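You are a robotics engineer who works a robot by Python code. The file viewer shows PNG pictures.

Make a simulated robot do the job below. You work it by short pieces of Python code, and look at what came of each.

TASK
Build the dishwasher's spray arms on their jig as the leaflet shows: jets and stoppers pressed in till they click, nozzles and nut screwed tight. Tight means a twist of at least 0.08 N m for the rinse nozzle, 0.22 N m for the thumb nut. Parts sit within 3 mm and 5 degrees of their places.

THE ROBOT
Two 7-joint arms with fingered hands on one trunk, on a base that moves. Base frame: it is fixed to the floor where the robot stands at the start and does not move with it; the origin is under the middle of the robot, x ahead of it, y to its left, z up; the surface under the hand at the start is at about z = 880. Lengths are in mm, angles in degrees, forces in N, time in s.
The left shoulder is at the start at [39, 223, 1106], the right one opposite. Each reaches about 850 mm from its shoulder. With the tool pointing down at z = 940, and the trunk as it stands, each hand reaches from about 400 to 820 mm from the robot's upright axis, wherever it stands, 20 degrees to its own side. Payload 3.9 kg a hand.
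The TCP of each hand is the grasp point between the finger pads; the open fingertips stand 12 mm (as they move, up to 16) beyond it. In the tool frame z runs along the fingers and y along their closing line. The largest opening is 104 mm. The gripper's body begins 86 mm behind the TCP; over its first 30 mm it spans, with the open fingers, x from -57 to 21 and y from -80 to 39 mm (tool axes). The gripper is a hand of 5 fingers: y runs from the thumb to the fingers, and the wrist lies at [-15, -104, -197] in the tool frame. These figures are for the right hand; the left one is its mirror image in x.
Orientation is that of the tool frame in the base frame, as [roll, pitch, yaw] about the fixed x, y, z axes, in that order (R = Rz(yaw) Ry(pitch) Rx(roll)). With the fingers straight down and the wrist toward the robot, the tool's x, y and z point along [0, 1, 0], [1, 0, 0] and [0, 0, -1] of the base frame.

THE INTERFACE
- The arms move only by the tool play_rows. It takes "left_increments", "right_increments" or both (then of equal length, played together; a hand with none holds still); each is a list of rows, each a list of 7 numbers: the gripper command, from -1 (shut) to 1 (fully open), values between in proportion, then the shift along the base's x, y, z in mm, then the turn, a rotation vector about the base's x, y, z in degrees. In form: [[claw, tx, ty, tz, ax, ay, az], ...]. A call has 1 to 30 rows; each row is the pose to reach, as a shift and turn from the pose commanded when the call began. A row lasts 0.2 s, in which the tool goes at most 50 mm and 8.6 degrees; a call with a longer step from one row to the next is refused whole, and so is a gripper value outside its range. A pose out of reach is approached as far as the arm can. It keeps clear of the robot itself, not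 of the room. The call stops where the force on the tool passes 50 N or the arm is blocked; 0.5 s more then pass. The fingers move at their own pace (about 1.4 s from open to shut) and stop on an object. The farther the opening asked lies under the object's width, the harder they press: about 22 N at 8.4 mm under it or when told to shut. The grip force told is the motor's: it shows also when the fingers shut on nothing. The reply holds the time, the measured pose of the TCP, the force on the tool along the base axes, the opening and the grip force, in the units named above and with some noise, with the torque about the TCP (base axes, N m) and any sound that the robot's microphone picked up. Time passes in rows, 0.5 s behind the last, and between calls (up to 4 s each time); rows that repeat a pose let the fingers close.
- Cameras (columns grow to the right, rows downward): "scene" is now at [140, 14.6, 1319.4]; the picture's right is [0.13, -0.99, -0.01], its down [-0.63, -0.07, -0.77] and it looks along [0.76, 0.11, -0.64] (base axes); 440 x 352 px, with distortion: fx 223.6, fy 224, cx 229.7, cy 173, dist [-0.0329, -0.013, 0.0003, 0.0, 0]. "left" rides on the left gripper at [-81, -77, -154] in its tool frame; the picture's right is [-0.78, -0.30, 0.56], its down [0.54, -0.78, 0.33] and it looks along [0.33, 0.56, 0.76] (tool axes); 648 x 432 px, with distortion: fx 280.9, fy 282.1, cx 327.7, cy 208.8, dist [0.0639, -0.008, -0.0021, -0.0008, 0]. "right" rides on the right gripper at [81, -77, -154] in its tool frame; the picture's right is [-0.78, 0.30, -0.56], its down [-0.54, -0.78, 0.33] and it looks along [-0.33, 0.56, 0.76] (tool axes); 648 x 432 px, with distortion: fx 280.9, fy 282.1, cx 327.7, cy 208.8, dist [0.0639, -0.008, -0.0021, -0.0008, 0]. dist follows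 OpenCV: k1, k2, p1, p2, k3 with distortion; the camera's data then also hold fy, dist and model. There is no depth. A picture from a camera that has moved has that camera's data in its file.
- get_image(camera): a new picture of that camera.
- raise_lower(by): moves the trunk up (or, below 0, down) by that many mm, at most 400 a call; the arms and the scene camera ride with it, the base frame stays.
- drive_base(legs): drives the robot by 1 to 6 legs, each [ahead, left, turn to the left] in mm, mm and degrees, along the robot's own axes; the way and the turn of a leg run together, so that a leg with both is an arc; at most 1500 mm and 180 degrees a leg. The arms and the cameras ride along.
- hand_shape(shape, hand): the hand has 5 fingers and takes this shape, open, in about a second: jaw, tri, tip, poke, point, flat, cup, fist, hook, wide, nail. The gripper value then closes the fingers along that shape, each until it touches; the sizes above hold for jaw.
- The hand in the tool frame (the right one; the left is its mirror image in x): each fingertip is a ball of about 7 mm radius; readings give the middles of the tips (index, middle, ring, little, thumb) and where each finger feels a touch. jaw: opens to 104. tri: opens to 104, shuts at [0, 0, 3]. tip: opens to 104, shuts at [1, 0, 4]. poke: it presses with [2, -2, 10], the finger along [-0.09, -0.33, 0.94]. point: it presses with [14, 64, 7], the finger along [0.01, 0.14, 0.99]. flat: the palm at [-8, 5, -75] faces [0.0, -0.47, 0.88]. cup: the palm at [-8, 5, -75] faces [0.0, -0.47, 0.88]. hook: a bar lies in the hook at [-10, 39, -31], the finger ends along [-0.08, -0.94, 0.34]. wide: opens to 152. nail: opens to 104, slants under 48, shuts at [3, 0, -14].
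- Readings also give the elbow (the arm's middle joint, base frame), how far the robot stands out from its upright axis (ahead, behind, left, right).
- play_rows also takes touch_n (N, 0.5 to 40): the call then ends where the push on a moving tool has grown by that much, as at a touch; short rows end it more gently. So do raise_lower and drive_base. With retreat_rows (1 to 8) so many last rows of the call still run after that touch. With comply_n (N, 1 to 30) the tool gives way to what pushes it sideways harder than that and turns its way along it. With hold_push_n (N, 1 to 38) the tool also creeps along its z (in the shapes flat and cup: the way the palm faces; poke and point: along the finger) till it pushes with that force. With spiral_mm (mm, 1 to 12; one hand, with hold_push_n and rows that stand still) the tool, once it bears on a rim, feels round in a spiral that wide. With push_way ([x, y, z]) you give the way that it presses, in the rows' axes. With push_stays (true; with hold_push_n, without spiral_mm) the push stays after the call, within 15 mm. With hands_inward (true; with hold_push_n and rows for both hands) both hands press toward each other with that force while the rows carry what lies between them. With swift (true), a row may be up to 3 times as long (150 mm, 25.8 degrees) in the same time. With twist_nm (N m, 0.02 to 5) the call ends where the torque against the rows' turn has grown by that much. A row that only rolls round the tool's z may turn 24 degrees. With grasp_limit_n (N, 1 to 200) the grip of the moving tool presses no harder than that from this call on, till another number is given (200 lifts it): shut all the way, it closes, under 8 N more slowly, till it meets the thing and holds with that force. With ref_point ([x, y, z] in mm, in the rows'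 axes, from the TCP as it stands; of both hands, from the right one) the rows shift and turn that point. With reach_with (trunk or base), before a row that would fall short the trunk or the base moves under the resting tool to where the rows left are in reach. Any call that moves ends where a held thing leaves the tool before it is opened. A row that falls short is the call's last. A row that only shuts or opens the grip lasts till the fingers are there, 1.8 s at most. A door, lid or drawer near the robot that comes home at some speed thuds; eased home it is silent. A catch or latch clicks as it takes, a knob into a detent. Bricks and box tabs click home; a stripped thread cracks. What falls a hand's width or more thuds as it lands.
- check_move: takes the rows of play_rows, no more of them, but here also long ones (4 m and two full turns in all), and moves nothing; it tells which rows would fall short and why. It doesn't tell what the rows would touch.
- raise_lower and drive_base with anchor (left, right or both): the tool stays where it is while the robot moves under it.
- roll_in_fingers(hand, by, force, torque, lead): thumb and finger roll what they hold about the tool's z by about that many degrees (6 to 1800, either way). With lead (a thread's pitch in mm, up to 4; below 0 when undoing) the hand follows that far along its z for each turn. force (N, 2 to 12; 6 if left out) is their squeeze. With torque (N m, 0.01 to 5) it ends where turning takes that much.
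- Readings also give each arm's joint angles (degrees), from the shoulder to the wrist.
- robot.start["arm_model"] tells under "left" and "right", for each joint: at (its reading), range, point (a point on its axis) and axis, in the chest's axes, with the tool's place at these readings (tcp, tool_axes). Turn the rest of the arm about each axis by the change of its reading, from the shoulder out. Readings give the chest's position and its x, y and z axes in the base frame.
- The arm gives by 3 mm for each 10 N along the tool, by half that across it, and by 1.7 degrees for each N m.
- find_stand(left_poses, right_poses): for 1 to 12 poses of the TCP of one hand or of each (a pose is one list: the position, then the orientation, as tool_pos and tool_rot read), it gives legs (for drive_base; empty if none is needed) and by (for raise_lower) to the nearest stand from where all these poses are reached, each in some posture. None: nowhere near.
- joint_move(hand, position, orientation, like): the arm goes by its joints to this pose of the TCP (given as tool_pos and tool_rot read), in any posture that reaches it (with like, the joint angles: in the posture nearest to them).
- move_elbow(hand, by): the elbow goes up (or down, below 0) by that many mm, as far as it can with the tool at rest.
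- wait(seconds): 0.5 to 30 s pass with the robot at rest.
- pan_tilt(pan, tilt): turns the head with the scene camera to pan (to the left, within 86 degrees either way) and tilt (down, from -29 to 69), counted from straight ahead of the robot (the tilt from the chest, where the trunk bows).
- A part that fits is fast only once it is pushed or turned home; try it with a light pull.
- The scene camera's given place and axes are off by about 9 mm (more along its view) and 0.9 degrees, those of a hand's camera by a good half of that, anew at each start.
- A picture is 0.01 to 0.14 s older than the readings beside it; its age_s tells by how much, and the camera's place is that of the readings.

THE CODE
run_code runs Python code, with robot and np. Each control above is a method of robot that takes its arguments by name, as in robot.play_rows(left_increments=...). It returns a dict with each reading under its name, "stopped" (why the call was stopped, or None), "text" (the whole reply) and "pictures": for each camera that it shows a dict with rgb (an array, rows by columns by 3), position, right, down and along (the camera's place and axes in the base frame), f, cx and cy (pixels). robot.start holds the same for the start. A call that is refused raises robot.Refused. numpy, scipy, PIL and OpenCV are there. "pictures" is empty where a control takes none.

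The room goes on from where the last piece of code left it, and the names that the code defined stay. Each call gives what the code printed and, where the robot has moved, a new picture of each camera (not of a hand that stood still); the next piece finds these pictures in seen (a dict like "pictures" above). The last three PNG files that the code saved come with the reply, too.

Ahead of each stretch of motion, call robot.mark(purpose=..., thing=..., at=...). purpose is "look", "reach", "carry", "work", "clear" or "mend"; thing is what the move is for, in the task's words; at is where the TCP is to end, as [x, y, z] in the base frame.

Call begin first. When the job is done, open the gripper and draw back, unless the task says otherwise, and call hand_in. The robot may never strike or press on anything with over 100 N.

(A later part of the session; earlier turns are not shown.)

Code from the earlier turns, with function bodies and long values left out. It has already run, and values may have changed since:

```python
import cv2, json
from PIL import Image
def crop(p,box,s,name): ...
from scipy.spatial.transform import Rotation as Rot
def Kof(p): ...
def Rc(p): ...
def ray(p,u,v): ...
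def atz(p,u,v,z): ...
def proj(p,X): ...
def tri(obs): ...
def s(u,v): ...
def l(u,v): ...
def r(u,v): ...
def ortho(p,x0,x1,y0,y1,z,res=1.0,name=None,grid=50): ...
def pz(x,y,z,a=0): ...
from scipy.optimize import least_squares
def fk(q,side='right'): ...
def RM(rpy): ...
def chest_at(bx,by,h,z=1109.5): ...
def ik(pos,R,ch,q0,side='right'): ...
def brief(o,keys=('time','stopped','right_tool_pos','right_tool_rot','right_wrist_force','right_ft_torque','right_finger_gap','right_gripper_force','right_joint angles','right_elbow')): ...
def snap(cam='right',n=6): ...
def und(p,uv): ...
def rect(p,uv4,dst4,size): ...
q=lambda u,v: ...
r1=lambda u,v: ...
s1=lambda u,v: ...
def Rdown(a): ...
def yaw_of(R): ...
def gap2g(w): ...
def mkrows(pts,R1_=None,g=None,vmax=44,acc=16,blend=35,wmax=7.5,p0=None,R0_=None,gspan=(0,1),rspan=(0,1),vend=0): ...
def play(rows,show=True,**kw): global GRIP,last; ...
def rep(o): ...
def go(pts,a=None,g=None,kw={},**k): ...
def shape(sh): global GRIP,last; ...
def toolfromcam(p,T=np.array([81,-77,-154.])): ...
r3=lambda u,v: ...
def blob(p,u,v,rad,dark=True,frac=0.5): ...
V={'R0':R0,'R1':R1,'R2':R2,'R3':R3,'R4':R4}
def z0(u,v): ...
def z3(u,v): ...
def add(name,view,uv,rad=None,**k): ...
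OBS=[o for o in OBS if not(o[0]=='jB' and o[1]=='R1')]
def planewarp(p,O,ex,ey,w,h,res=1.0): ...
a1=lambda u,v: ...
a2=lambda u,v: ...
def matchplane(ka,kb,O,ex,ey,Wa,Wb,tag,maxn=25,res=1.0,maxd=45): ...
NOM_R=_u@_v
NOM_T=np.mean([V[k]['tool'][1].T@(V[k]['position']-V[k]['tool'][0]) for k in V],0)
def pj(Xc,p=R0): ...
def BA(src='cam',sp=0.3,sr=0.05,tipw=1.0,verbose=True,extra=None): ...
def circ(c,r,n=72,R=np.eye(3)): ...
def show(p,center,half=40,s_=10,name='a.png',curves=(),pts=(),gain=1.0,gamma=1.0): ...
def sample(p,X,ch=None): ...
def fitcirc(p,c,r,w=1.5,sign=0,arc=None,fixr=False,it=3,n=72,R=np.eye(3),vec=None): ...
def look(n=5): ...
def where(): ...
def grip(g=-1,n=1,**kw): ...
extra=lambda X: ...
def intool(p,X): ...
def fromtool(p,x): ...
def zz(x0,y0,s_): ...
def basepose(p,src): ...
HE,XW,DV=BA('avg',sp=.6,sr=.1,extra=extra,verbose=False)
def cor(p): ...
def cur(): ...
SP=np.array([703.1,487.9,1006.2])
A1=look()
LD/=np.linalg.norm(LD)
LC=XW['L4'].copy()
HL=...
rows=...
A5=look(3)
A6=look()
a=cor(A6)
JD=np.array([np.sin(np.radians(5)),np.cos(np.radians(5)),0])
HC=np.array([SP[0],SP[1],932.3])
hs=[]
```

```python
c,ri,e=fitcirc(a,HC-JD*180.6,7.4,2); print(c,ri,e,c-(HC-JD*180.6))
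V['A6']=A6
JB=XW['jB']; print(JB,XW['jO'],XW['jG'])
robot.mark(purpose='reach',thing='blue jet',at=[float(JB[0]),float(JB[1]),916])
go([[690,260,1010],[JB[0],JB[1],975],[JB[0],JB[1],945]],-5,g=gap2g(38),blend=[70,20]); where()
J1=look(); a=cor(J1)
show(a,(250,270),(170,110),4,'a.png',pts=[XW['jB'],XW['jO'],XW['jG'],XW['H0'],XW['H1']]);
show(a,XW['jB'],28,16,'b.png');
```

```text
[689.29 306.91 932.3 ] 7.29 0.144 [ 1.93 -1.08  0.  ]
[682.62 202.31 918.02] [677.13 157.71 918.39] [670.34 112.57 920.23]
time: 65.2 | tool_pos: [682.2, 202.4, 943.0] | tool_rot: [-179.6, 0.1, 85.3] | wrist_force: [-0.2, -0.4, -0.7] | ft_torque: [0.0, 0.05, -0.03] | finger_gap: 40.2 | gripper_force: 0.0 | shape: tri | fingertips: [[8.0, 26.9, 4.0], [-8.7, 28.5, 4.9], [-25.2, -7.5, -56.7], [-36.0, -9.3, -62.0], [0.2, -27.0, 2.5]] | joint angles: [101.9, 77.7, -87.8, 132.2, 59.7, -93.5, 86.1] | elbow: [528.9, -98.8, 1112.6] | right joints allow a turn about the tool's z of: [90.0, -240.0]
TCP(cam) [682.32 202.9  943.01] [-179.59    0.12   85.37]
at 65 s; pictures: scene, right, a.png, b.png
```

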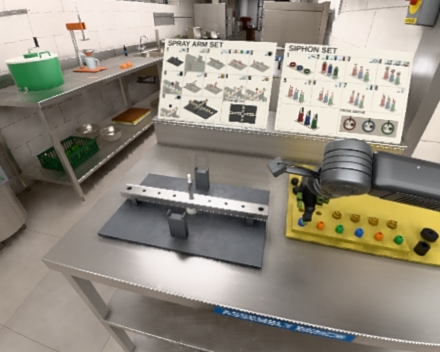

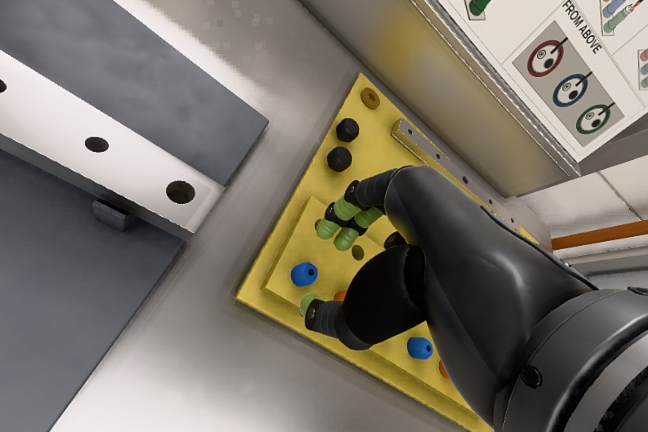

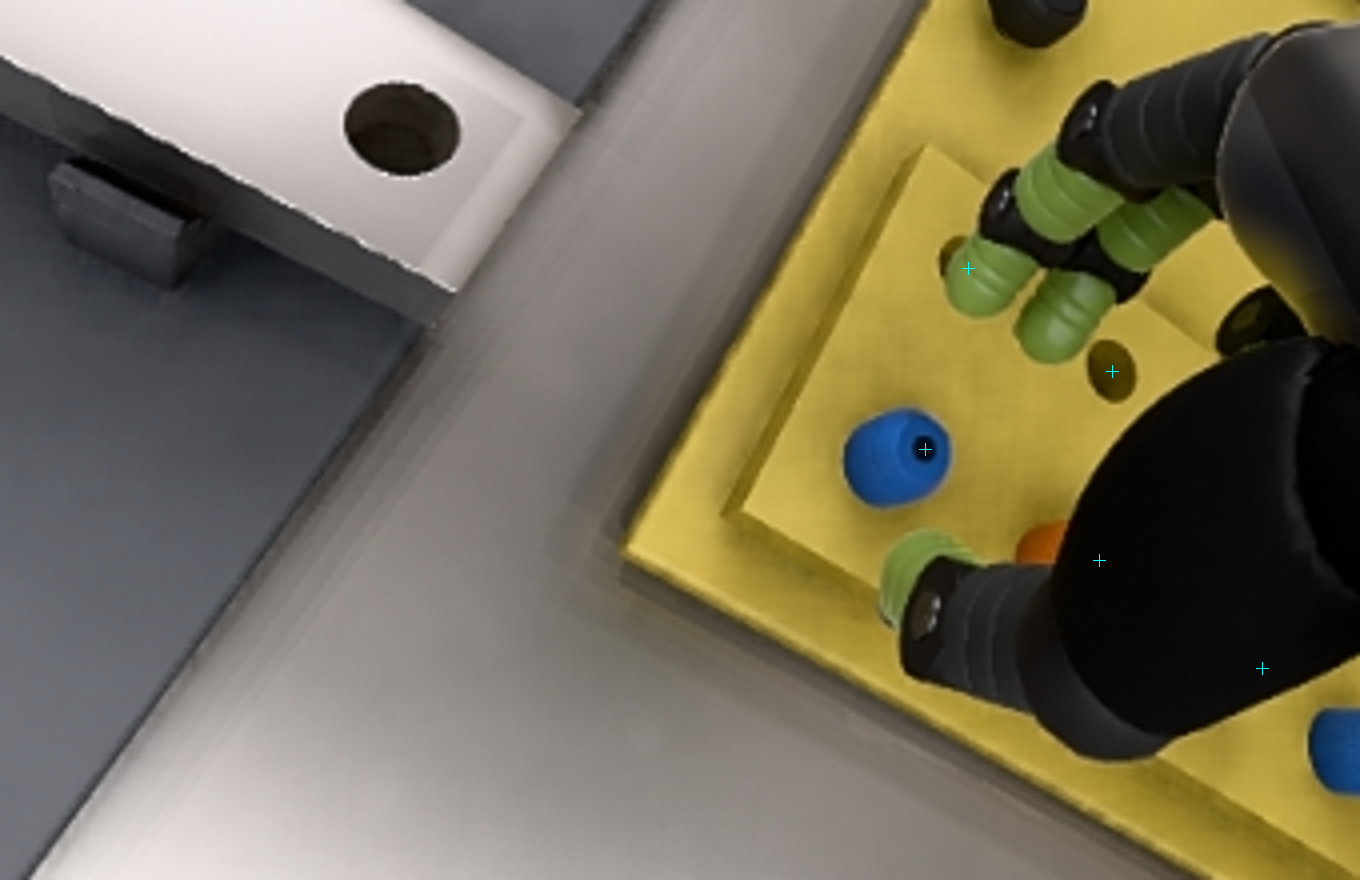

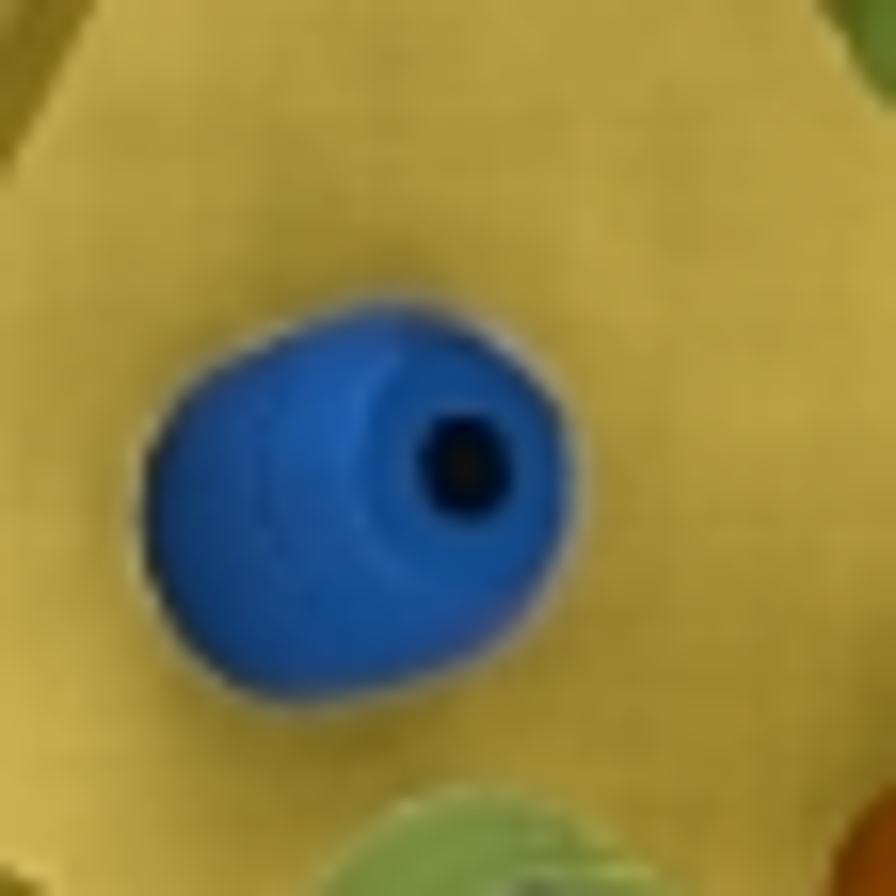

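```python
V['J1']=J1; V['A1']=A1
add('jB','J1',proj(a,XW['jB'])[0],3.0); add('H1','J1',proj(a,XW['H1'])[0],6.5)
add('jB','A6',(443.3,388.7),1.6); add('sp','A6',(295.3,269.3))
a6=cor(A6)
for nm,d_,r_ in (('W180',180.6,7.4),('W136',136,4.6),('W92',92,4.6),('W48',48,4.6),('W-180',-180.6,7.4)):
    c,ri,e=fitcirc(a6,HC+JD*d_,r_,2); add(nm,'A6',proj(a6,c)[0])
for nm,d_,r_ in (('W-180',-180.6,7.4),('W-136',-136,4.6)):
    c,ri,e=fitcirc(a,HC+JD*d_,r_,2.5); add(nm,'J1',proj(a,c)[0]); print(nm,c,ri,e)
a_1=cor(A1)
for nm,d_,r_ in (('L0',180.6,7.4),('L1',136,4.6),('L2',92,4.6),('L3',48,4.6),('L4',0,6.5)):
    c,ri,e=fitcirc(a_1,LC+LD*d_,r_,2); add(nm,'A1',proj(a_1,c)[0])
HE,XW,DV=BA('avg',sp=.45,sr=.07,extra=extra)
for k in ('jB','H1','H0','W-180','sp','L4'): print(k,XW[k])
a=cor(J1); top=atz(a,*[o[2] for o in OBS if o[0]=='jB' and o[1]=='J1'][0],XW['jB'][2]); print(top)
print(fitcirc(a,XW['H1'],6,2))
show(a,top,28,16,'b.png',[circ(top,5.5,36),circ(top-[0,0,5],8,36),circ(top-[0,0,17],8,36)]);
```

```text
W-180 [688.38 306.49 932.3 ] 7.4 0.083
W-136 [691.9  351.17 932.3 ] 4.62 0.067
avg cost 27.6 rms px 0.114 he [ 1.63 -5.1  -8.42  0.15 -0.51  0.24] sd [0.57 0.53 1.11 0.08 0.08 0.07]
   A1 [ 0.01  0.1   0.08  0.   -0.    0.02]
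   A6 [-0.4  -0.13 -0.05 -0.02  0.03 -0.02]
   B1 [ 0.33  0.08  0.23 -0.05  0.01  0.02]
   B4 [ 0.02 -0.01 -0.02  0.03 -0.02  0.03]
   G1 [-0.08 -0.06  0.3  -0.01  0.01 -0.01]
   G2 [ 0.29 -0.02 -0.16  0.   -0.02  0.01]
   G3 [ 0.12 -0.09  0.16 -0.01 -0.01 -0.01]
   J1 [ 0.01 -0.03  0.06 -0.01 -0.01  0.  ]
   R0 [ 0.09 -0.2  -0.12 -0.03  0.01  0.01]
   R1 [ 0.05  0.15 -0.18  0.04  0.02  0.  ]
   R2 [-0.14  0.03 -0.02  0.02  0.   -0.04]
   R3 [ 0.25  0.33  0.03  0.03 -0.04 -0.01]
   R4 [-0.65 -0.11 -0.   -0.01  0.05 -0.01]
  tips [-0.63  0.2  -0.63  0.2 ]
  worst [('ns_bln', 'R1', [-0.2, -0.8]), ('rs_bf', 'B1', [-0.1, 0.6]), ('ls_bf', 'R2', [-0.0, 0.5]), ('ls_bn', 'R1', [0.1, 0.5])]
jB [683.09 201.91 917.59]
H1 [726.85 151.2  900.68]
H0 [732.55 195.77 900.54]
W-180 [688.87 306.06 931.83]
sp [ 703.78  487.79 1005.83]
L4 [806.06 -21.72 910.52]
[683.05 201.99 917.59]
(array([726.83, 151.29, 900.68]), 7.64, 0.1)
at 65 s; pictures: b.png
```

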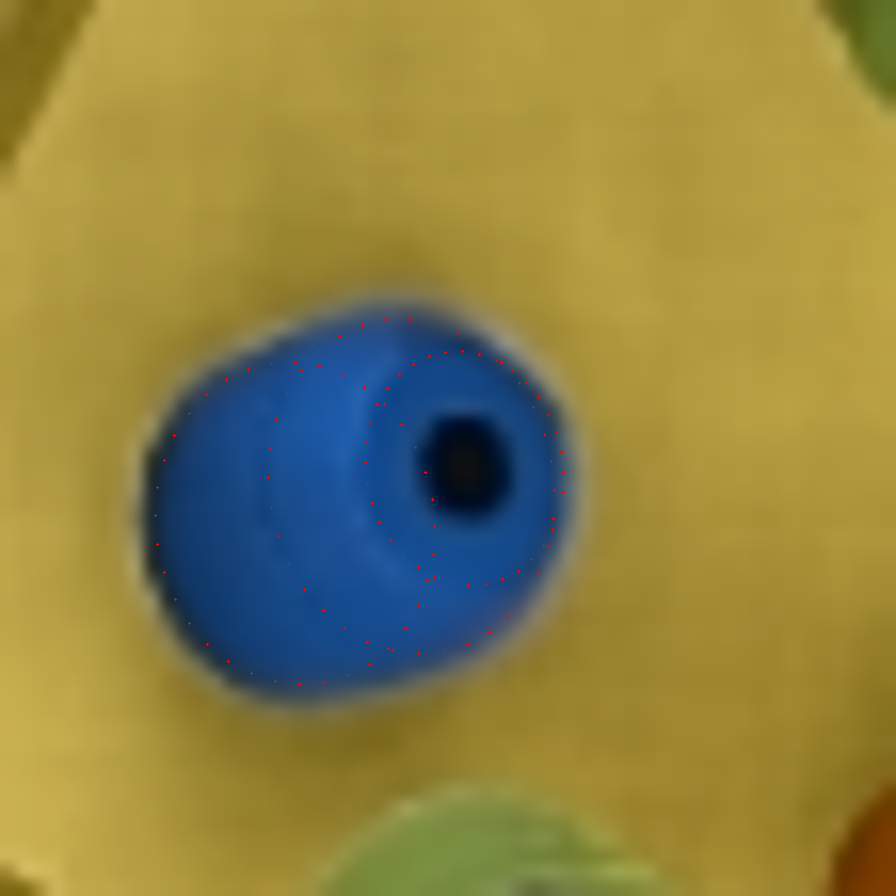

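```python
def dot(p,X,z=None,rad=2.2):
    X=np.array(X,float); d=np.linalg.norm(X-p['position']); u,v=proj(p,X)[0]
    g=p['rgb'].max(2).astype('f4'); n=9; ui,vi=int(round(u)),int(round(v))
    w=cv2.GaussianBlur(g,(0,0),1.5)[vi-n:vi+n+1,ui-n:ui+n+1]-cv2.GaussianBlur(g,(0,0),4)[vi-n:vi+n+1,ui-n:ui+n+1]*0.5
    j,i=np.unravel_index(w.argmin(),w.shape); q=dict(p); q['rgb']=np.repeat(p['rgb'].max(2)[...,None],3,2)
    u,v=blob(q,ui-n+i,vi-n+j,rad*281/d)
    return atz(p,u,v,X[2] if z is None else z)
JT=917.6
tg=top-Rdown(-5)@np.array([0.2,-1.4,0]); tg[2]=914.2
go(tg,-5,vmax=13,acc=7); where()
a=cor(look(2)); c=dot(a,top); print(c,intool(a,c))
if np.linalg.norm(intool(a,c)[:2])<4:
    grip(-1); where(); J2=look(3); a=cor(J2); c=dot(a,top); JH=intool(a,c); print(c,JH)
    i1=show(a,c,36,10,None)
    robot.mark(purpose='carry',thing='blue jet',at=[715,623,946])
    play([[-1,0,0,z,0,0,0] for z in (3,8,16,26,34)]); where()
    J3=look(4); a=cor(J3); c=dot(a,fromtool(a,JH)); print(intool(a,c))
    i2=show(a,c,36,10,None); Image.fromarray(np.hstack([i1,i2])).save('a.png')
```

```text
time: 66.4 | tool_pos: [682.9, 201.0, 914.6] | tool_rot: [179.9, 0.1, 84.8] | wrist_force: [-0.4, 0.4, -0.2] | ft_torque: [0.0, -0.03, 0.0] | finger_gap: 40.2 | gripper_force: 0.0 | shape: tri | fingertips: [[8.0, 26.9, 4.0], [-8.7, 28.5, 4.9], [-25.2, -7.5, -56.7], [-36.0, -9.3, -62.0], [0.2, -27.0, 2.5]] | joint angles: [97.8, 78.5, -89.9, 132.8, 54.5, -90.3, 88.5] | elbow: [527.0, -104.3, 1102.8] | right joints allow a turn about the tool's z of: [90.0, -250.0]
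TCP(cam) [683.75 201.16 914.33] [179.93  -0.    84.85]
[682.74 203.11 917.59] [ 1.85 -1.18 -3.26]
time: 68.1 | tool_pos: [683.0, 201.0, 914.8] | tool_rot: [180.0, 0.0, 84.9] | wrist_force: [0.6, -0.1, 0.3] | mean force: [0.35, 0.18, 0.26] | ft_torque: [-0.01, -0.02, 0.01] | finger_gap: 10.1 | gripper_force: 15.5 | shape: tri | fingertips: [[7.9, 10.2, 4.6], [-8.9, 8.1, 3.7], [-24.5, -6.8, -56.5], [-36.0, -7.8, -62.7], [1.1, -16.5, 2.7]] | touch: [[6.2, 5.7, 3.8], [-5.5, 4.2, 4.5], -, -, [0.7, -10.4, 3.6]] | joint angles: [97.8, 78.5, -89.9, 132.8, 54.5, -90.3, 88.5] | elbow: [527.0, -104.3, 1102.8] | right joints allow a turn about the tool's z of: [90.0, -250.0]
TCP(cam) [683.85 201.17 914.53] [179.98  -0.05  84.91]
[682.13 203.62 917.59] [ 2.29 -1.92 -3.06]
time: 69.6 | tool_pos: [683.6, 202.2, 948.8] | tool_rot: [180.0, 0.0, 84.9] | wrist_force: [-0.3, 0.5, 0.0] | ft_torque: [-0.03, 0.01, 0.0] | finger_gap: 8.2 | gripper_force: 15.4 | shape: tri | fingertips: [[7.9, 10.2, 4.6], [-8.8, 6.7, 4.5], [-25.2, -5.1, -65.1], [-36.7, -4.9, -70.5], [0.4, -15.5, 2.6]] | touch: [[6.6, 7.3, 3.9], [-6.4, 4.3, 4.6], -, -, [1.4, -10.1, 2.7]] | joint angles: [101.1, 77.8, -86.0, 132.2, 59.8, -94.4, 85.9] | elbow: [526.6, -101.3, 1111.9] | right joints allow a turn about the tool's z of: [90.0, -240.0]
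TCP(cam) [683.38 202.   948.32] [179.97  -0.    84.85]
[ 2.36 -1.44 -3.06]
at 70 s; pictures: scene, right, a.png
```

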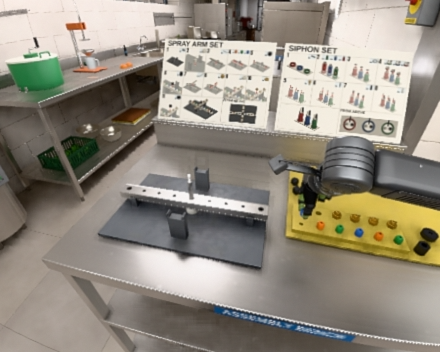

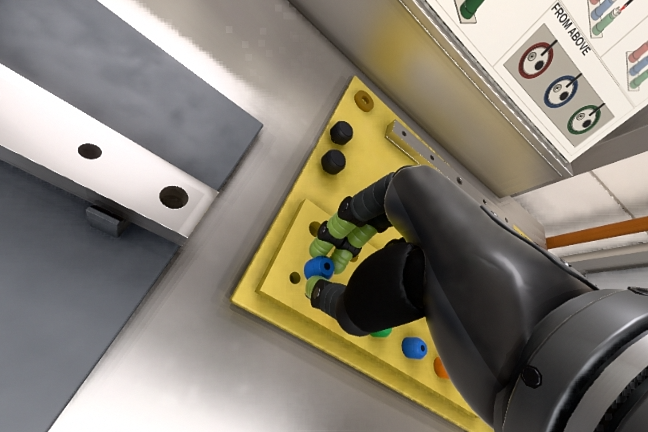

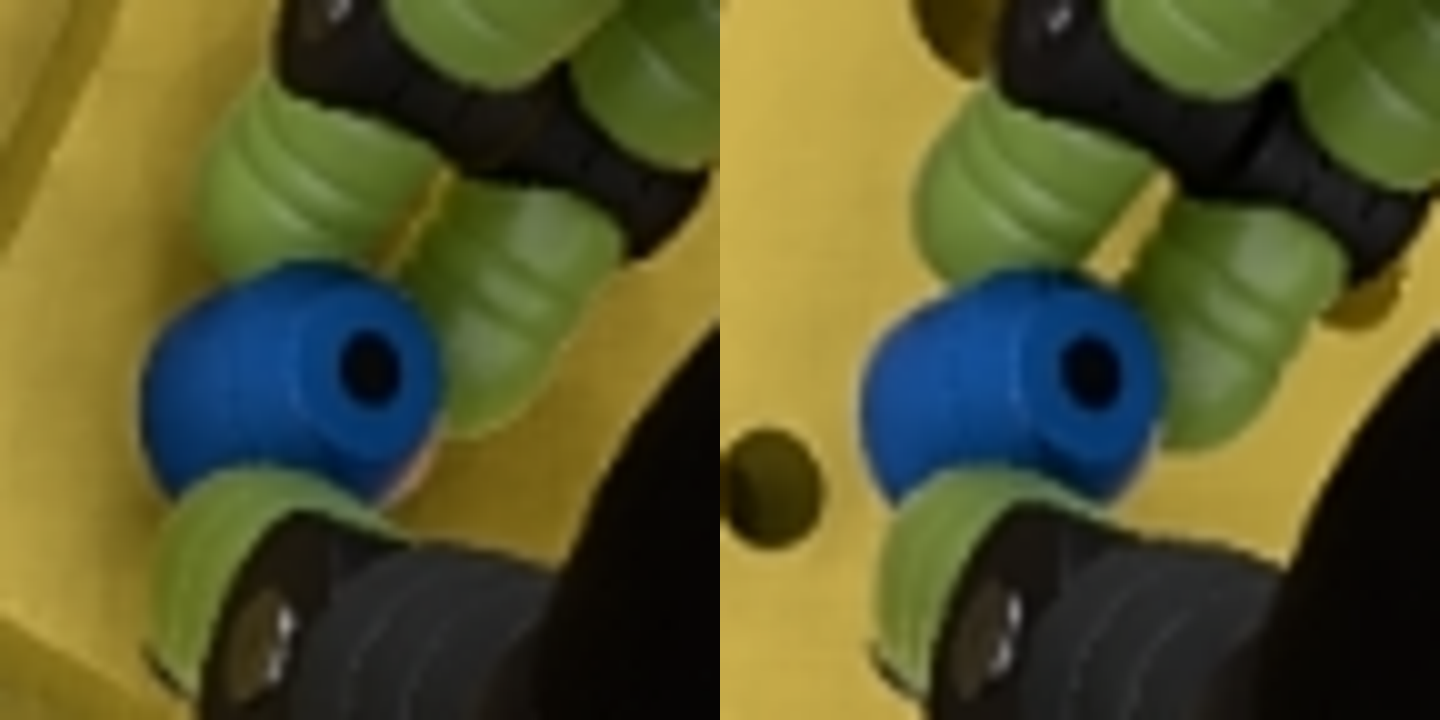

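```python
WZ=932.0
def Wh(d_): 
    A_=np.array([718.6,668.0,WZ]); B_=np.array([688.7,306.3,WZ]); return (A_+B_)/2+(A_-B_)/np.linalg.norm(A_-B_)*d_
def jetpose(p,guess,col):
    top_=dot(p,fromtool(p,guess),z=fromtool(p,[guess[0],guess[1],guess[2]])[2]); tt=intool(p,top_)
    yaw=yaw_of(p['TR']); 
    cb,rb,e=fitcirc(p,top_+p['TR']@[0,0,17],8.5,1.2,arc=(yaw+60,yaw+150),fixr=True,n=30)
    return tt,intool(p,cb),e
print(jetpose(cor(J2),JH,'b'),jetpose(cor(J3),JH,'b'))
print(Wh(48),Wh(136),Wh(-136))
JH=np.array([2.36,-1.44,-3.06])
h=Wh(48); xy=h-Rdown(40)@[JH[0],JH[1],0]; t,R=cur()
go([[t[0],t[1]+30,1045],[xy[0]-4,xy[1]+12,1045],[xy[0],xy[1],WZ+14+25]],40,blend=[70,30],rspan=(.1,.75)); where()
J4=look(5); a=cor(J4); print(jetpose(a,JH,'b'))
for d_ in (48,92,136): print(d_,fitcirc(a,Wh(d_),4.6,2),Wh(d_))
show(a,(310,270),50,10,'a.png',[circ(fitcirc(a,Wh(48),4.6,2)[0],4.6)]);
```

```text
(array([ 2.3 , -1.91, -3.06]), array([ 2.38, -2.26, 13.94]), 0.086) (array([ 2.36, -1.44, -3.06]), array([ 2.41, -1.9 , 13.94]), 0.06)
[707.6  534.99 932.  ] [714.85 622.69 932.  ] [692.45 351.61 932.  ]
time: 73.4 | tool_pos: [713.5, 533.5, 973.4] | tool_rot: [179.8, 0.0, 129.8] | wrist_force: [-0.6, -0.3, 0.2] | ft_torque: [0.0, -0.01, 0.03] | finger_gap: 1.1 | gripper_force: 15.6 | shape: tri | fingertips: [[10.8, 14.3, 6.7], [-8.9, -4.7, -1.2], [-24.7, -3.8, -65.6], [-36.7, -4.9, -70.5], [-0.1, -8.8, 2.1]] | touch: [[8.2, 11.2, 4.9], -, -, -, [-1.9, -5.8, 2.2]] | joint angles: [101.4, 29.1, -85.9, 89.4, 65.7, -73.0, 53.0] | elbow: [621.3, 152.0, 1133.4] | right joints allow a turn about the tool's z of: [110.0, -100.0]
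TCP(cam) [712.88 533.38 972.84] [179.77  -0.05 129.84]
(array([-3.35,  8.07, -3.03]), array([-4.42,  7.32, 13.97]), 0.163)
48 (array([707.87, 534.18, 932.  ]), 4.67, 0.052) [707.6  534.99 932.  ]
92 (array([711.52, 578.19, 932.  ]), 4.52, 0.065) [711.23 578.84 932.  ]
136 (array([715.16, 622.22, 932.  ]), 4.56, 0.09) [714.85 622.69 932.  ]
at 73 s; pictures: scene, right, a.png
```

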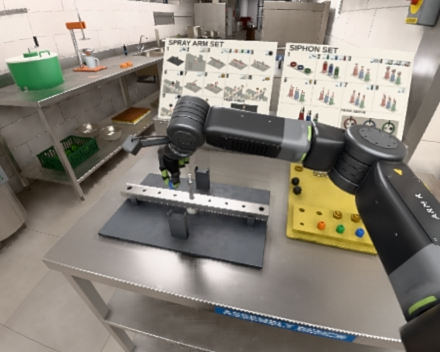

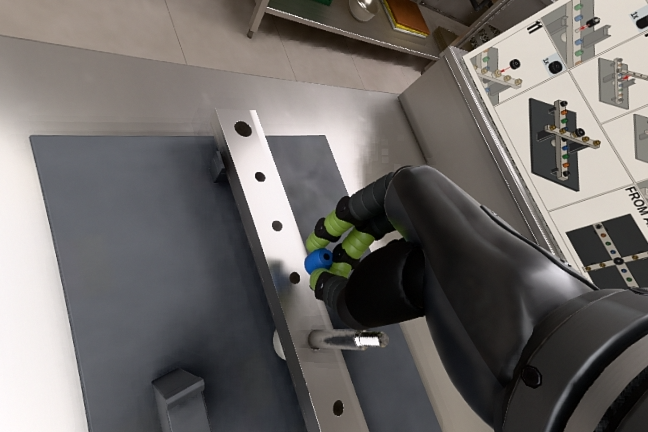

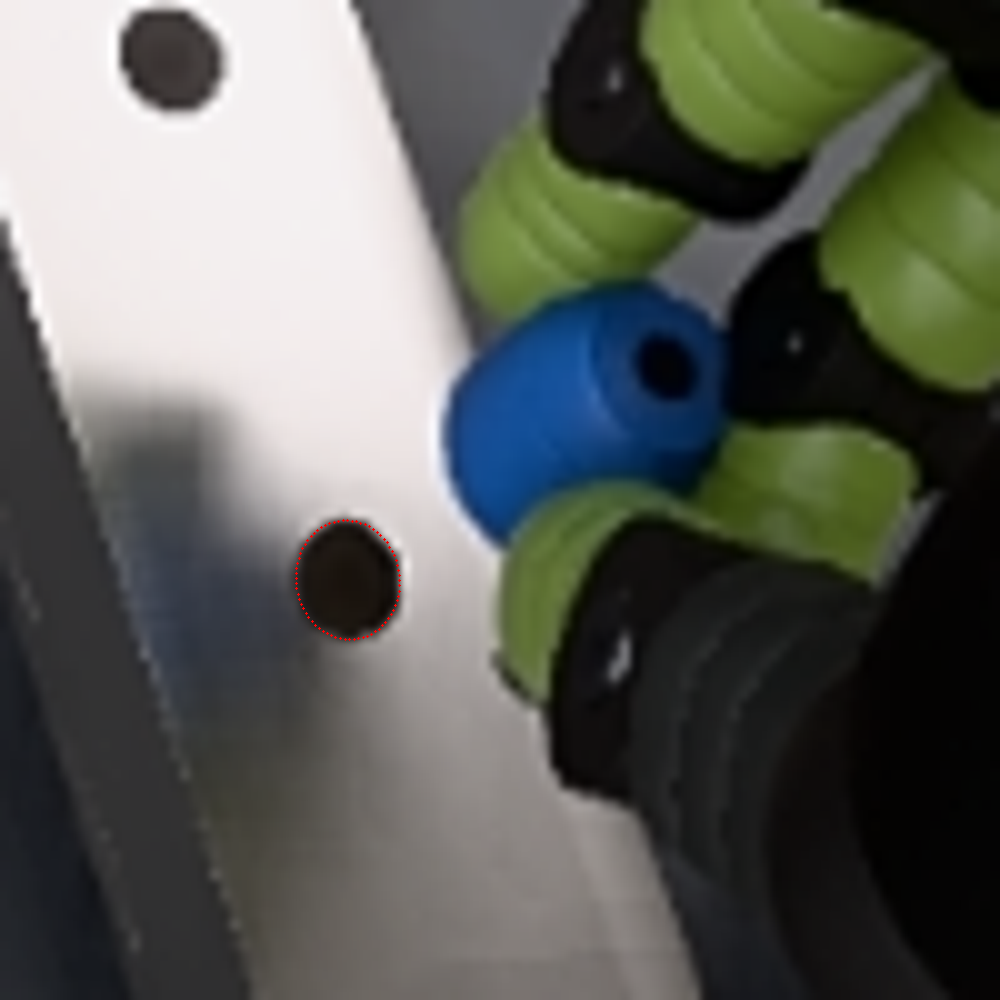

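```python
from scipy.spatial import ConvexHull
def toolcam():
    dR=Rot.from_rotvec(HE[3:],degrees=True).as_matrix(); return NOM_T+NOM_R@HE[:3],NOM_R@dR
def pjt(X):
    t,R=toolcam(); return pj((np.asarray(X)-t)@R)
def axR(ax,ay): return Rot.from_rotvec([-ay,ax,0],degrees=True).as_matrix()
PROF={'jet':[(0,5.6),(5,8.5),(17,8.5)]}
def hull(x,prof):
    R=axR(x[3],x[4]); P_=np.vstack([circ(np.array(x[:3])+R[:,2]*h,r_,48,R) for h,r_ in prof]); uv=pjt(P_); return ConvexHull(uv),uv
def colmask(img,col):
    f=img.astype('f4'); r_,g_,b_=f[...,0],f[...,1],f[...,2]; s_=f.sum(-1)+10
    return {'b':(b_-r_)/s_,'o':(r_-g_)/s_,'g':(g_-r_)/s_}[col]
def outline(p,uv0,col,half=22,s_=8):
    x0,y0=int(uv0[0])-half,int(uv0[1])-half
    im=cv2.resize(p['rgb'][y0:y0+2*half,x0:x0+2*half],None,fx=s_,fy=s_,interpolation=cv2.INTER_CUBIC)
    m=colmask(im,col); th={'b':.2,'o':.2,'g':.22}[col]
    mm=(m>th).astype('u1'); nl,lab,st,ce=cv2.connectedComponentsWithStats(mm)
    k=1+np.argmax(st[1:,4]); cs,_=cv2.findContours((lab==k).astype('u1'),cv2.RETR_EXTERNAL,cv2.CHAIN_APPROX_NONE)
    c=cs[0][::4,0].astype(float); return (c+.5)/s_-.5+[x0,y0]
def dotuv(p,uv0,n=9):
    g=p['rgb'].max(2).astype('f4'); ui,vi=int(round(uv0[0])),int(round(uv0[1]))
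    k=np.zeros((13,13),'f4'); yy,xx=np.mgrid[-6:7,-6:7]; rr=np.hypot(xx,yy)
    ring=((rr>4.2)&(rr<6)).astype('u1'); rmin=cv2.erode(g,ring); w=(rmin-cv2.GaussianBlur(g,(0,0),1.2))[vi-n:vi+n+1,ui-n:ui+n+1]
    j,i=np.unravel_index(w.argmax(),w.shape); q=dict(p); q['rgb']=np.repeat(p['rgb'].max(2)[...,None],3,2)
    return np.array(blob(q,ui-n+i,vi-n+j,3.2))
def fitjet(p,x0,col,ztop=None,zsd=0.5,thumb=None,name=None):
    du=dotuv(p,pjt(x0[:3])); pts=outline(p,pjt(np.array(x0[:3])+[0,0,8]),col)
    th=np.array(p['tips'][4]); tu=pjt(th); keep=np.linalg.norm(pts-tu,axis=1)>15.5; pts=pts[keep]
    ztop=x0[2] if ztop is None else ztop
    def f(x):
        H,uv=hull(x,PROF['jet']); d=(pts@H.equations[:,:2].T+H.equations[:,2]).max(1)-x[5]
        return np.r_[d/.6,(pjt(x[:3])-du)/.1,(x[2]-ztop)/zsd,x[5]/.5]
    o=least_squares(f,np.r_[x0,0],loss='soft_l1'); x=o.x
    if name:
        s_=14;h=24;u0,v0=int(du[0])-h-6,int(du[1])-h+3
        im=cv2.resize(p['rgb'][v0:v0+2*h,u0:u0+2*h],None,fx=s_,fy=s_,interpolation=cv2.INTER_CUBIC)
        tf=lambda w:tuple(int(round(k)) for k in (w-[u0,v0]+.5)*s_-.5)
        for w in hull(x,PROF['jet'])[1]: cv2.circle(im,tf(w),1,(255,0,0),-1)
        for w in pts: cv2.circle(im,tf(w),1,(255,255,0),-1)
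        Image.fromarray(im).save(name)
    return x,np.sqrt(np.mean(o.fun[:len(pts)]**2))*.6
print(fitjet(J2,[2.3,-1.9,-3.06,0,0],'b',name='a.png'))
print(fitjet(J3,[2.3,-1.9,-3.06,0,0],'b'))
for z in (-4,-3,-2): print(fitjet(J4,[5,3,z,0,0],'b',name='b.png'))
```

```text
(array([ 2.22, -1.73, -2.95, -0.9 , -0.03, -0.24]), np.float64(0.40805608747750555))
(array([ 2.27, -1.28, -2.95, -1.4 , -1.54, -0.13]), np.float64(0.35443582657704015))
(array([  4.32,   4.67,  -4.  ,  -2.26, -10.13,   0.39]), np.float64(1.4194073910466773))
(array([  3.83,   5.18,  -3.01,  -2.17, -10.38,   0.47]), np.float64(1.4200073501818198))
(array([  3.35,   5.68,  -2.01,  -2.12, -10.62,   0.54]), np.float64(1.4210471965802227))
at 73 s; pictures: a.png, b.png
```

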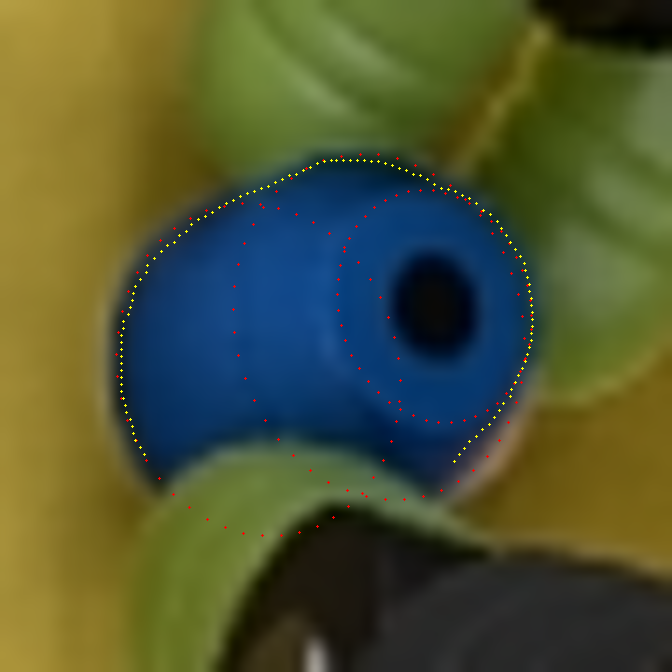

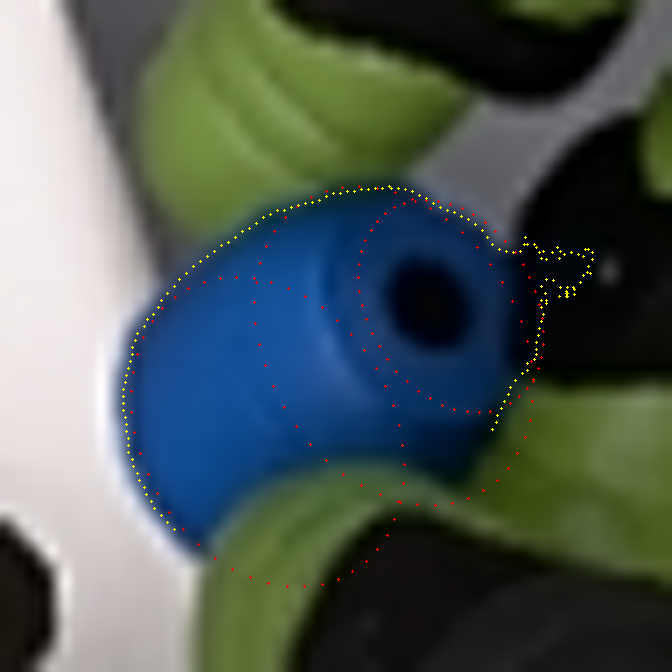

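```python
def colmask(img,col):
    f=img.astype('f4'); r_,g_,b_=f[...,0],f[...,1],f[...,2]; s_=f.sum(-1)+70
    return {'b':(b_-r_)/s_,'o':(r_-g_)/s_*1.2,'g':(g_-r_)/s_*1.3}[col]
def outline(p,uv0,col,half=22,s_=8):
    x0,y0=int(uv0[0])-half,int(uv0[1])-half
    im=cv2.resize(p['rgb'][y0:y0+2*half,x0:x0+2*half],None,fx=s_,fy=s_,interpolation=cv2.INTER_CUBIC)
    mm=(colmask(im,col)>.15).astype('u1'); nl,lab,st,ce=cv2.connectedComponentsWithStats(mm)
    k=1+np.argmax(st[1:,4]); cs,_=cv2.findContours((lab==k).astype('u1'),cv2.RETR_EXTERNAL,cv2.CHAIN_APPROX_NONE)
    c=cs[0][::4,0].astype(float); return (c+.5)/s_-.5+[x0,y0]
def dotuv(p,uv0,n=9):
    g=p['rgb'].max(2).astype('f4'); ui,vi=int(round(uv0[0])),int(round(uv0[1]))
    yy,xx=np.mgrid[-6:7,-6:7]; rr=np.hypot(xx,yy)
    ring=((rr>4.0)&(rr<5.5)).astype('u1'); rmin=cv2.erode(g,ring); w=(rmin-cv2.GaussianBlur(g,(0,0),1.2))[vi-n:vi+n+1,ui-n:ui+n+1]
    j,i=np.unravel_index(w.argmax(),w.shape); u,v=float(ui-n+i),float(vi-n+j)
    t=np.linspace(0,2*np.pi,48,endpoint=False); rs=np.arange(1.2,5.3,.1)
    for it in range(3):
        I=cv2.remap(g,(u+rs[None]*np.cos(t)[:,None]).astype('f4'),(v+rs[None]*np.sin(t)[:,None]).astype('f4'),cv2.INTER_CUBIC)
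        e=rs[4:-4][(I[:,8:]-I[:,:-8]).argmax(1)]; u+=2*np.mean(e*np.cos(t)); v+=2*np.mean(e*np.sin(t))
    return np.array([u,v])
def fitjet(p,x0,col,ztop=None,zsd=0.5,name=None):
    du=dotuv(p,pjt(x0[:3])); pts=outline(p,pjt(np.array(x0[:3])+[0,0,8]),col)
    th=np.array(p['tips'][4]); tu=pjt(th); pts=pts[np.linalg.norm(pts-tu,axis=1)>15.5]
    ztop=x0[2] if ztop is None else ztop
    def f(x):
        H,uv=hull(x,PROF['jet']); d=((pts@H.equations[:,:2].T+H.equations[:,2]).max(1)-x[5])/.4
        return np.r_[np.sign(d)*np.sqrt(np.log1p(d*d)),(pjt(x[:3])-du)/.05,(x[2]-ztop)/zsd,x[5]/.2]
    o=least_squares(f,np.r_[x0,0]); x=o.x
    if name:
        s_=12;h=24;u0,v0=int(du[0])-h-6,int(du[1])-h+3
        im=cv2.resize(p['rgb'][v0:v0+2*h,u0:u0+2*h],None,fx=s_,fy=s_,interpolation=cv2.INTER_CUBIC)
        tf=lambda w:tuple(int(round(k)) for k in (w-[u0,v0]+.5)*s_-.5)
        for w in hull(x,PROF['jet'])[1]: cv2.circle(im,tf(w),1,(255,0,0),-1)
        for w in list(pts)+[du]: cv2.circle(im,tf(w),1,(255,255,0),-1)
        Image.fromarray(im).save(name)
    return x,round(float(np.median(np.abs(o.fun[:len(pts)]))*.4),2)
print(fitjet(J2,[2.3,-1.9,-3.06,0,0],'b',name='a.png'))
print(fitjet(J3,[2.3,-1.9,-3.06,0,0],'b'))
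for z in (-4,-2,-3): print(fitjet(J4,[5,3,z,0,-8],'b',name='b.png'))
```

```text
(array([ 2.26, -1.84, -2.94, -2.08,  0.4 , -0.05]), 0.19)
(array([ 2.31, -1.37, -2.93, -2.17, -1.23,  0.01]), 0.21)
(array([ 5.59,  4.  , -3.89, -5.78, -7.03, -0.1 ]), 0.18)
(array([ 4.62,  5.  , -1.94, -5.41, -7.59,  0.01]), 0.19)
(array([ 5.1 ,  4.5 , -2.92, -5.59, -7.32, -0.04]), 0.18)
at 73 s; pictures: a.png, b.png
```

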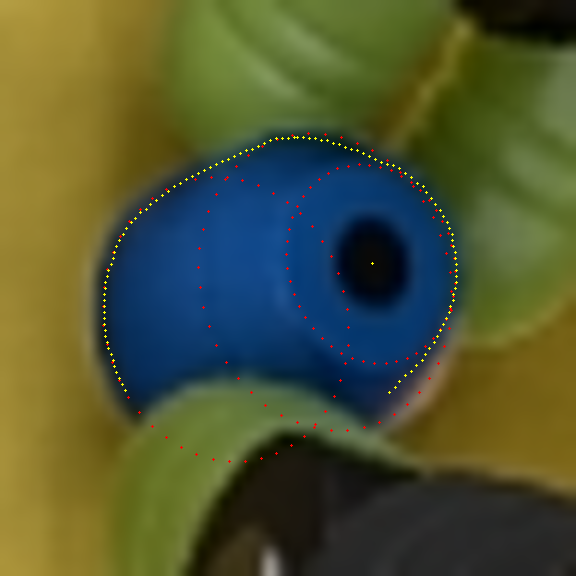

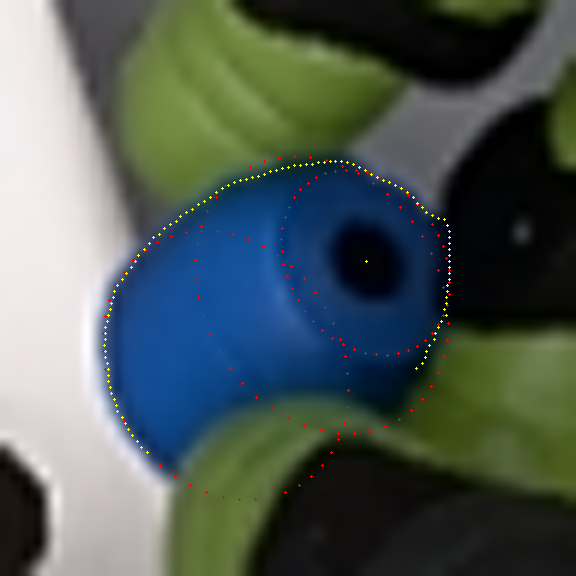

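```python
WC=np.array([703.85,486.7,932.0]); WD=np.array([0.0826,0.9966,0]); 
def Wh(d_): return WC+WD*d_
def holeest(p,d_,ds=(48,92,136,180.6,-48,-92,-136,-180.6),skip=(),verbose=True):
    out=[]
    for k in ds:
        if k in skip: continue
        r_=7.4 if abs(k)>150 else 4.6; u,v=proj(p,Wh(k))[0]
        if not(12<u<636 and 12<v<420) or (u>298 and v>215): continue
        c,ri,e=fitcirc(p,Wh(k),r_,2.2,sign=1)
        if e<.16 and abs(ri-r_)<.3: out.append((k,c-Wh(k),ri))
    if verbose: print([(k,dd[:2].round(2).tolist(),ri) for k,dd,ri in out])
    if not out: return Wh(d_)
    w=np.array([1/(10+abs(k-d_))**2 for k,_,_ in out]); return Wh(d_)+(w@np.array([dd for _,dd,_ in out]))/w.sum()
a=cor(J4); h=holeest(a,48); print(h)
jx=np.array([5.1,4.5,-2.9,-4.2,-8.0]); Rj=axR(jx[3],jx[4]); Rn=Rdown(42)@Rj.T
hb=jx[:3]+Rj[:,2]*17
tg=h+[0,0,14]-Rn@hb
go(tg,Rn,vmax=6,acc=3,wmax=3); where()
J5=look(5); a=cor(J5); x,e=fitjet(J5,jx,'b',name='a.png'); print(x,e); h=holeest(a,48,skip=(48,))
Rj=axR(x[3]+1.5,x[4]-0.5); print('axis',a['TR']@Rj[:,2],'stem tip - hole',fromtool(a,x[:3]+Rj[:,2]*26)-h)
```

```text
[(48, [0.07, -0.35], 4.67), (92, [0.07, -0.22], 4.55), (136, [0.04, -0.01], 4.54), (180.6, [-0.01, 0.58], 7.43)]
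[707.88 534.2  932.  ]
time: 75.6 | tool_pos: [706.1, 528.7, 957.5] | tool_rot: [172.2, -4.0, 132.4] | wrist_force: [0.0, 0.0, -0.9] | ft_torque: [-0.04, -0.04, 0.01] | finger_gap: 0.1 | gripper_force: 10.6 | shape: tri | fingertips: [[13.9, 12.8, 7.0], [-9.9, -4.7, 0.3], [-24.7, -3.8, -65.6], [-36.7, -4.9, -70.5], [0.0, -9.5, 2.8]] | touch: [[11.2, 10.0, 4.8], -, -, -, [-1.9, -4.2, 3.2]] | joint angles: [98.0, 35.5, -86.4, 98.9, 57.9, -64.6, 59.0] | elbow: [624.4, 114.0, 1115.0] | right joints allow a turn about the tool's z of: [140.0, -130.0]
TCP(cam) [705.34 528.49 956.56] [172.28  -4.02 132.39]
[  5.48   4.41  -2.89  -5.18 -11.8    0.08] 0.27
[(92, [-1.45, 0.66], 4.5), (136, [-1.63, 0.63], 4.52), (180.6, [-1.68, 0.94], 7.2)]
axis [-0.06 -0.05 -1.  ] stem tip - hole [-3.18 -1.46  2.48]
at 76 s; pictures: scene, right, a.png
```

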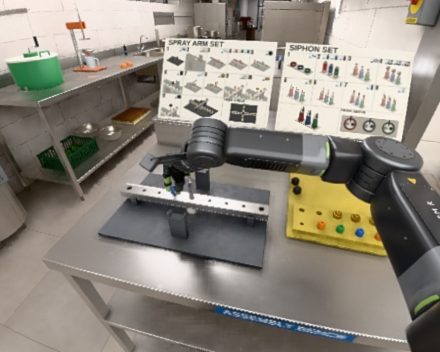

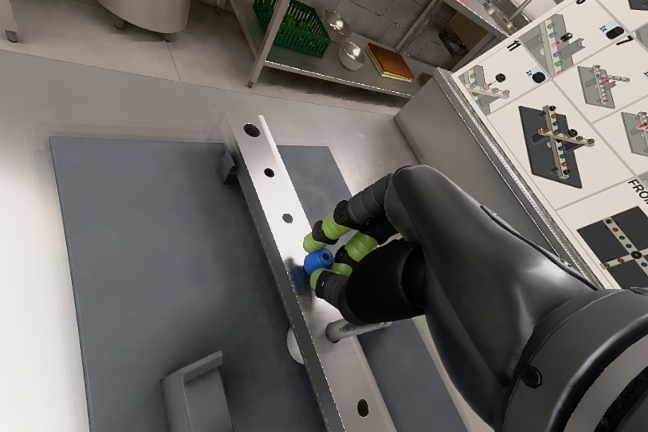

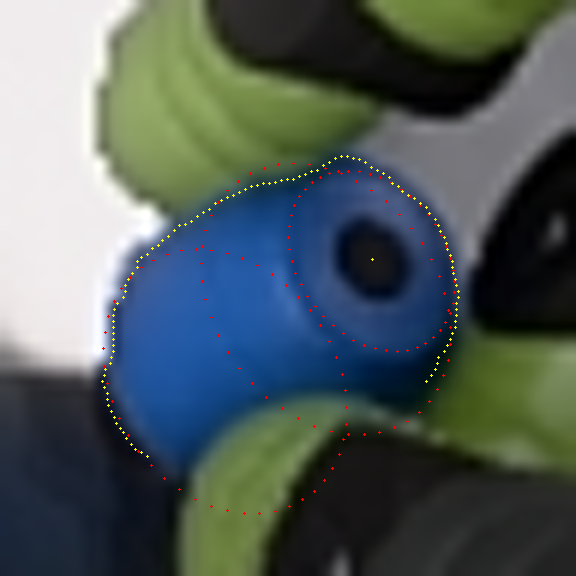

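```python
robot.mark(purpose='work',thing='blue jet',at=[708,529.5,944])
rows=[[-1,1.6,0.6,-0.5,0,0,0],[-1,2.7,1.1,-1.2,0,0,0]]+[[-1,2.7,1.1,-1.2-1.8*k,0,0,0] for k in range(1,8)]
play(rows,touch_n=2.5,grasp_limit_n=8); where()
J6=look(5); a=cor(J6); x,e=fitjet(J6,x[:5],'b',name='a.png'); print(x,e); h=holeest(a,48,skip=(48,))
Rj=axR(x[3]+1.5,x[4]-0.5); print('axis',a['TR']@Rj[:,2],'head bottom - hole',fromtool(a,x[:3]+Rj[:,2]*17)-h)
```

```text
time: 77.2 | tool_pos: [707.8, 528.8, 955.4] | tool_rot: [172.2, -4.1, 132.4] | wrist_force: [0.4, 0.5, 0.3] | ft_torque: [0.05, 0.01, -0.02] | finger_gap: 0.1 | gripper_force: 7.0 | shape: tri | fingertips: [[13.2, 12.2, 7.2], [-9.9, -4.7, 0.3], [-24.7, -3.8, -65.6], [-36.7, -4.9, -70.5], [-1.3, -10.8, 2.8]] | touch: [[9.9, 9.4, 5.2], -, -, -, [-2.3, -6.2, 3.1]] | joint angles: [97.8, 35.2, -86.3, 98.1, 57.9, -64.3, 58.5] | elbow: [623.3, 119.0, 1113.3] | right joints allow a turn about the tool's z of: [140.0, -130.0] | stopped in row 5 (right hand): the force on the tool changed by as much as was asked; the commanded pose now lies on the row's line, as far along as the tool got
TCP(cam) [708.3  529.67 955.43] [172.26  -4.08 132.4 ]
[ 4.91  3.38 -2.83 -5.42 -9.35 -0.02] 0.28
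[(92, [-0.98, 0.51], 4.56), (136, [-1.06, 0.48], 4.58), (180.6, [-1.07, 0.83], 7.29)]
axis [-0.03 -0.02 -1.  ] head bottom - hole [ 0.03 -0.34 10.04]
at 77 s; pictures: scene, a.png
```

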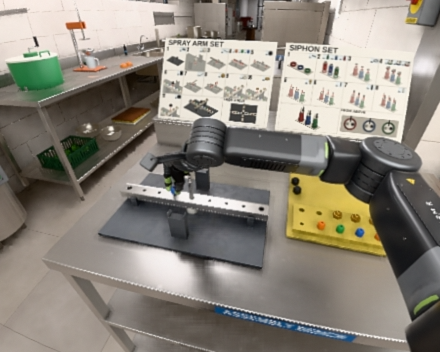

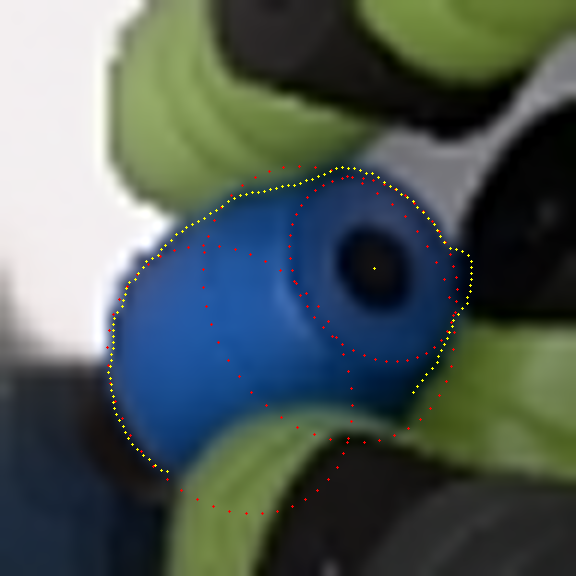

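```python
J6=look(10); a=cor(J6); Rj=axR(x[3]+1.5,x[4]-0.5); Rw=a['TR']@Rj
st=fromtool(a,x[:3]+Rj[:,2]*27); print(st-h)
i1=show(a,(312,268),26,16,None,[circ(h,4.6,36)],gamma=.55); i2=show(a,(312,268),26,16,None,[circ(st,4.4,36,Rw),circ(st+[0,0,10],8.5,36,Rw)],gamma=.55)
Image.fromarray(np.hstack([i1,i2])).save('a.png')
show(a,(360,290),70,7,'b.png',gamma=.55);
```

```text
[-0.26 -0.57  0.04]
at 77 s; pictures: a.png, b.png
```

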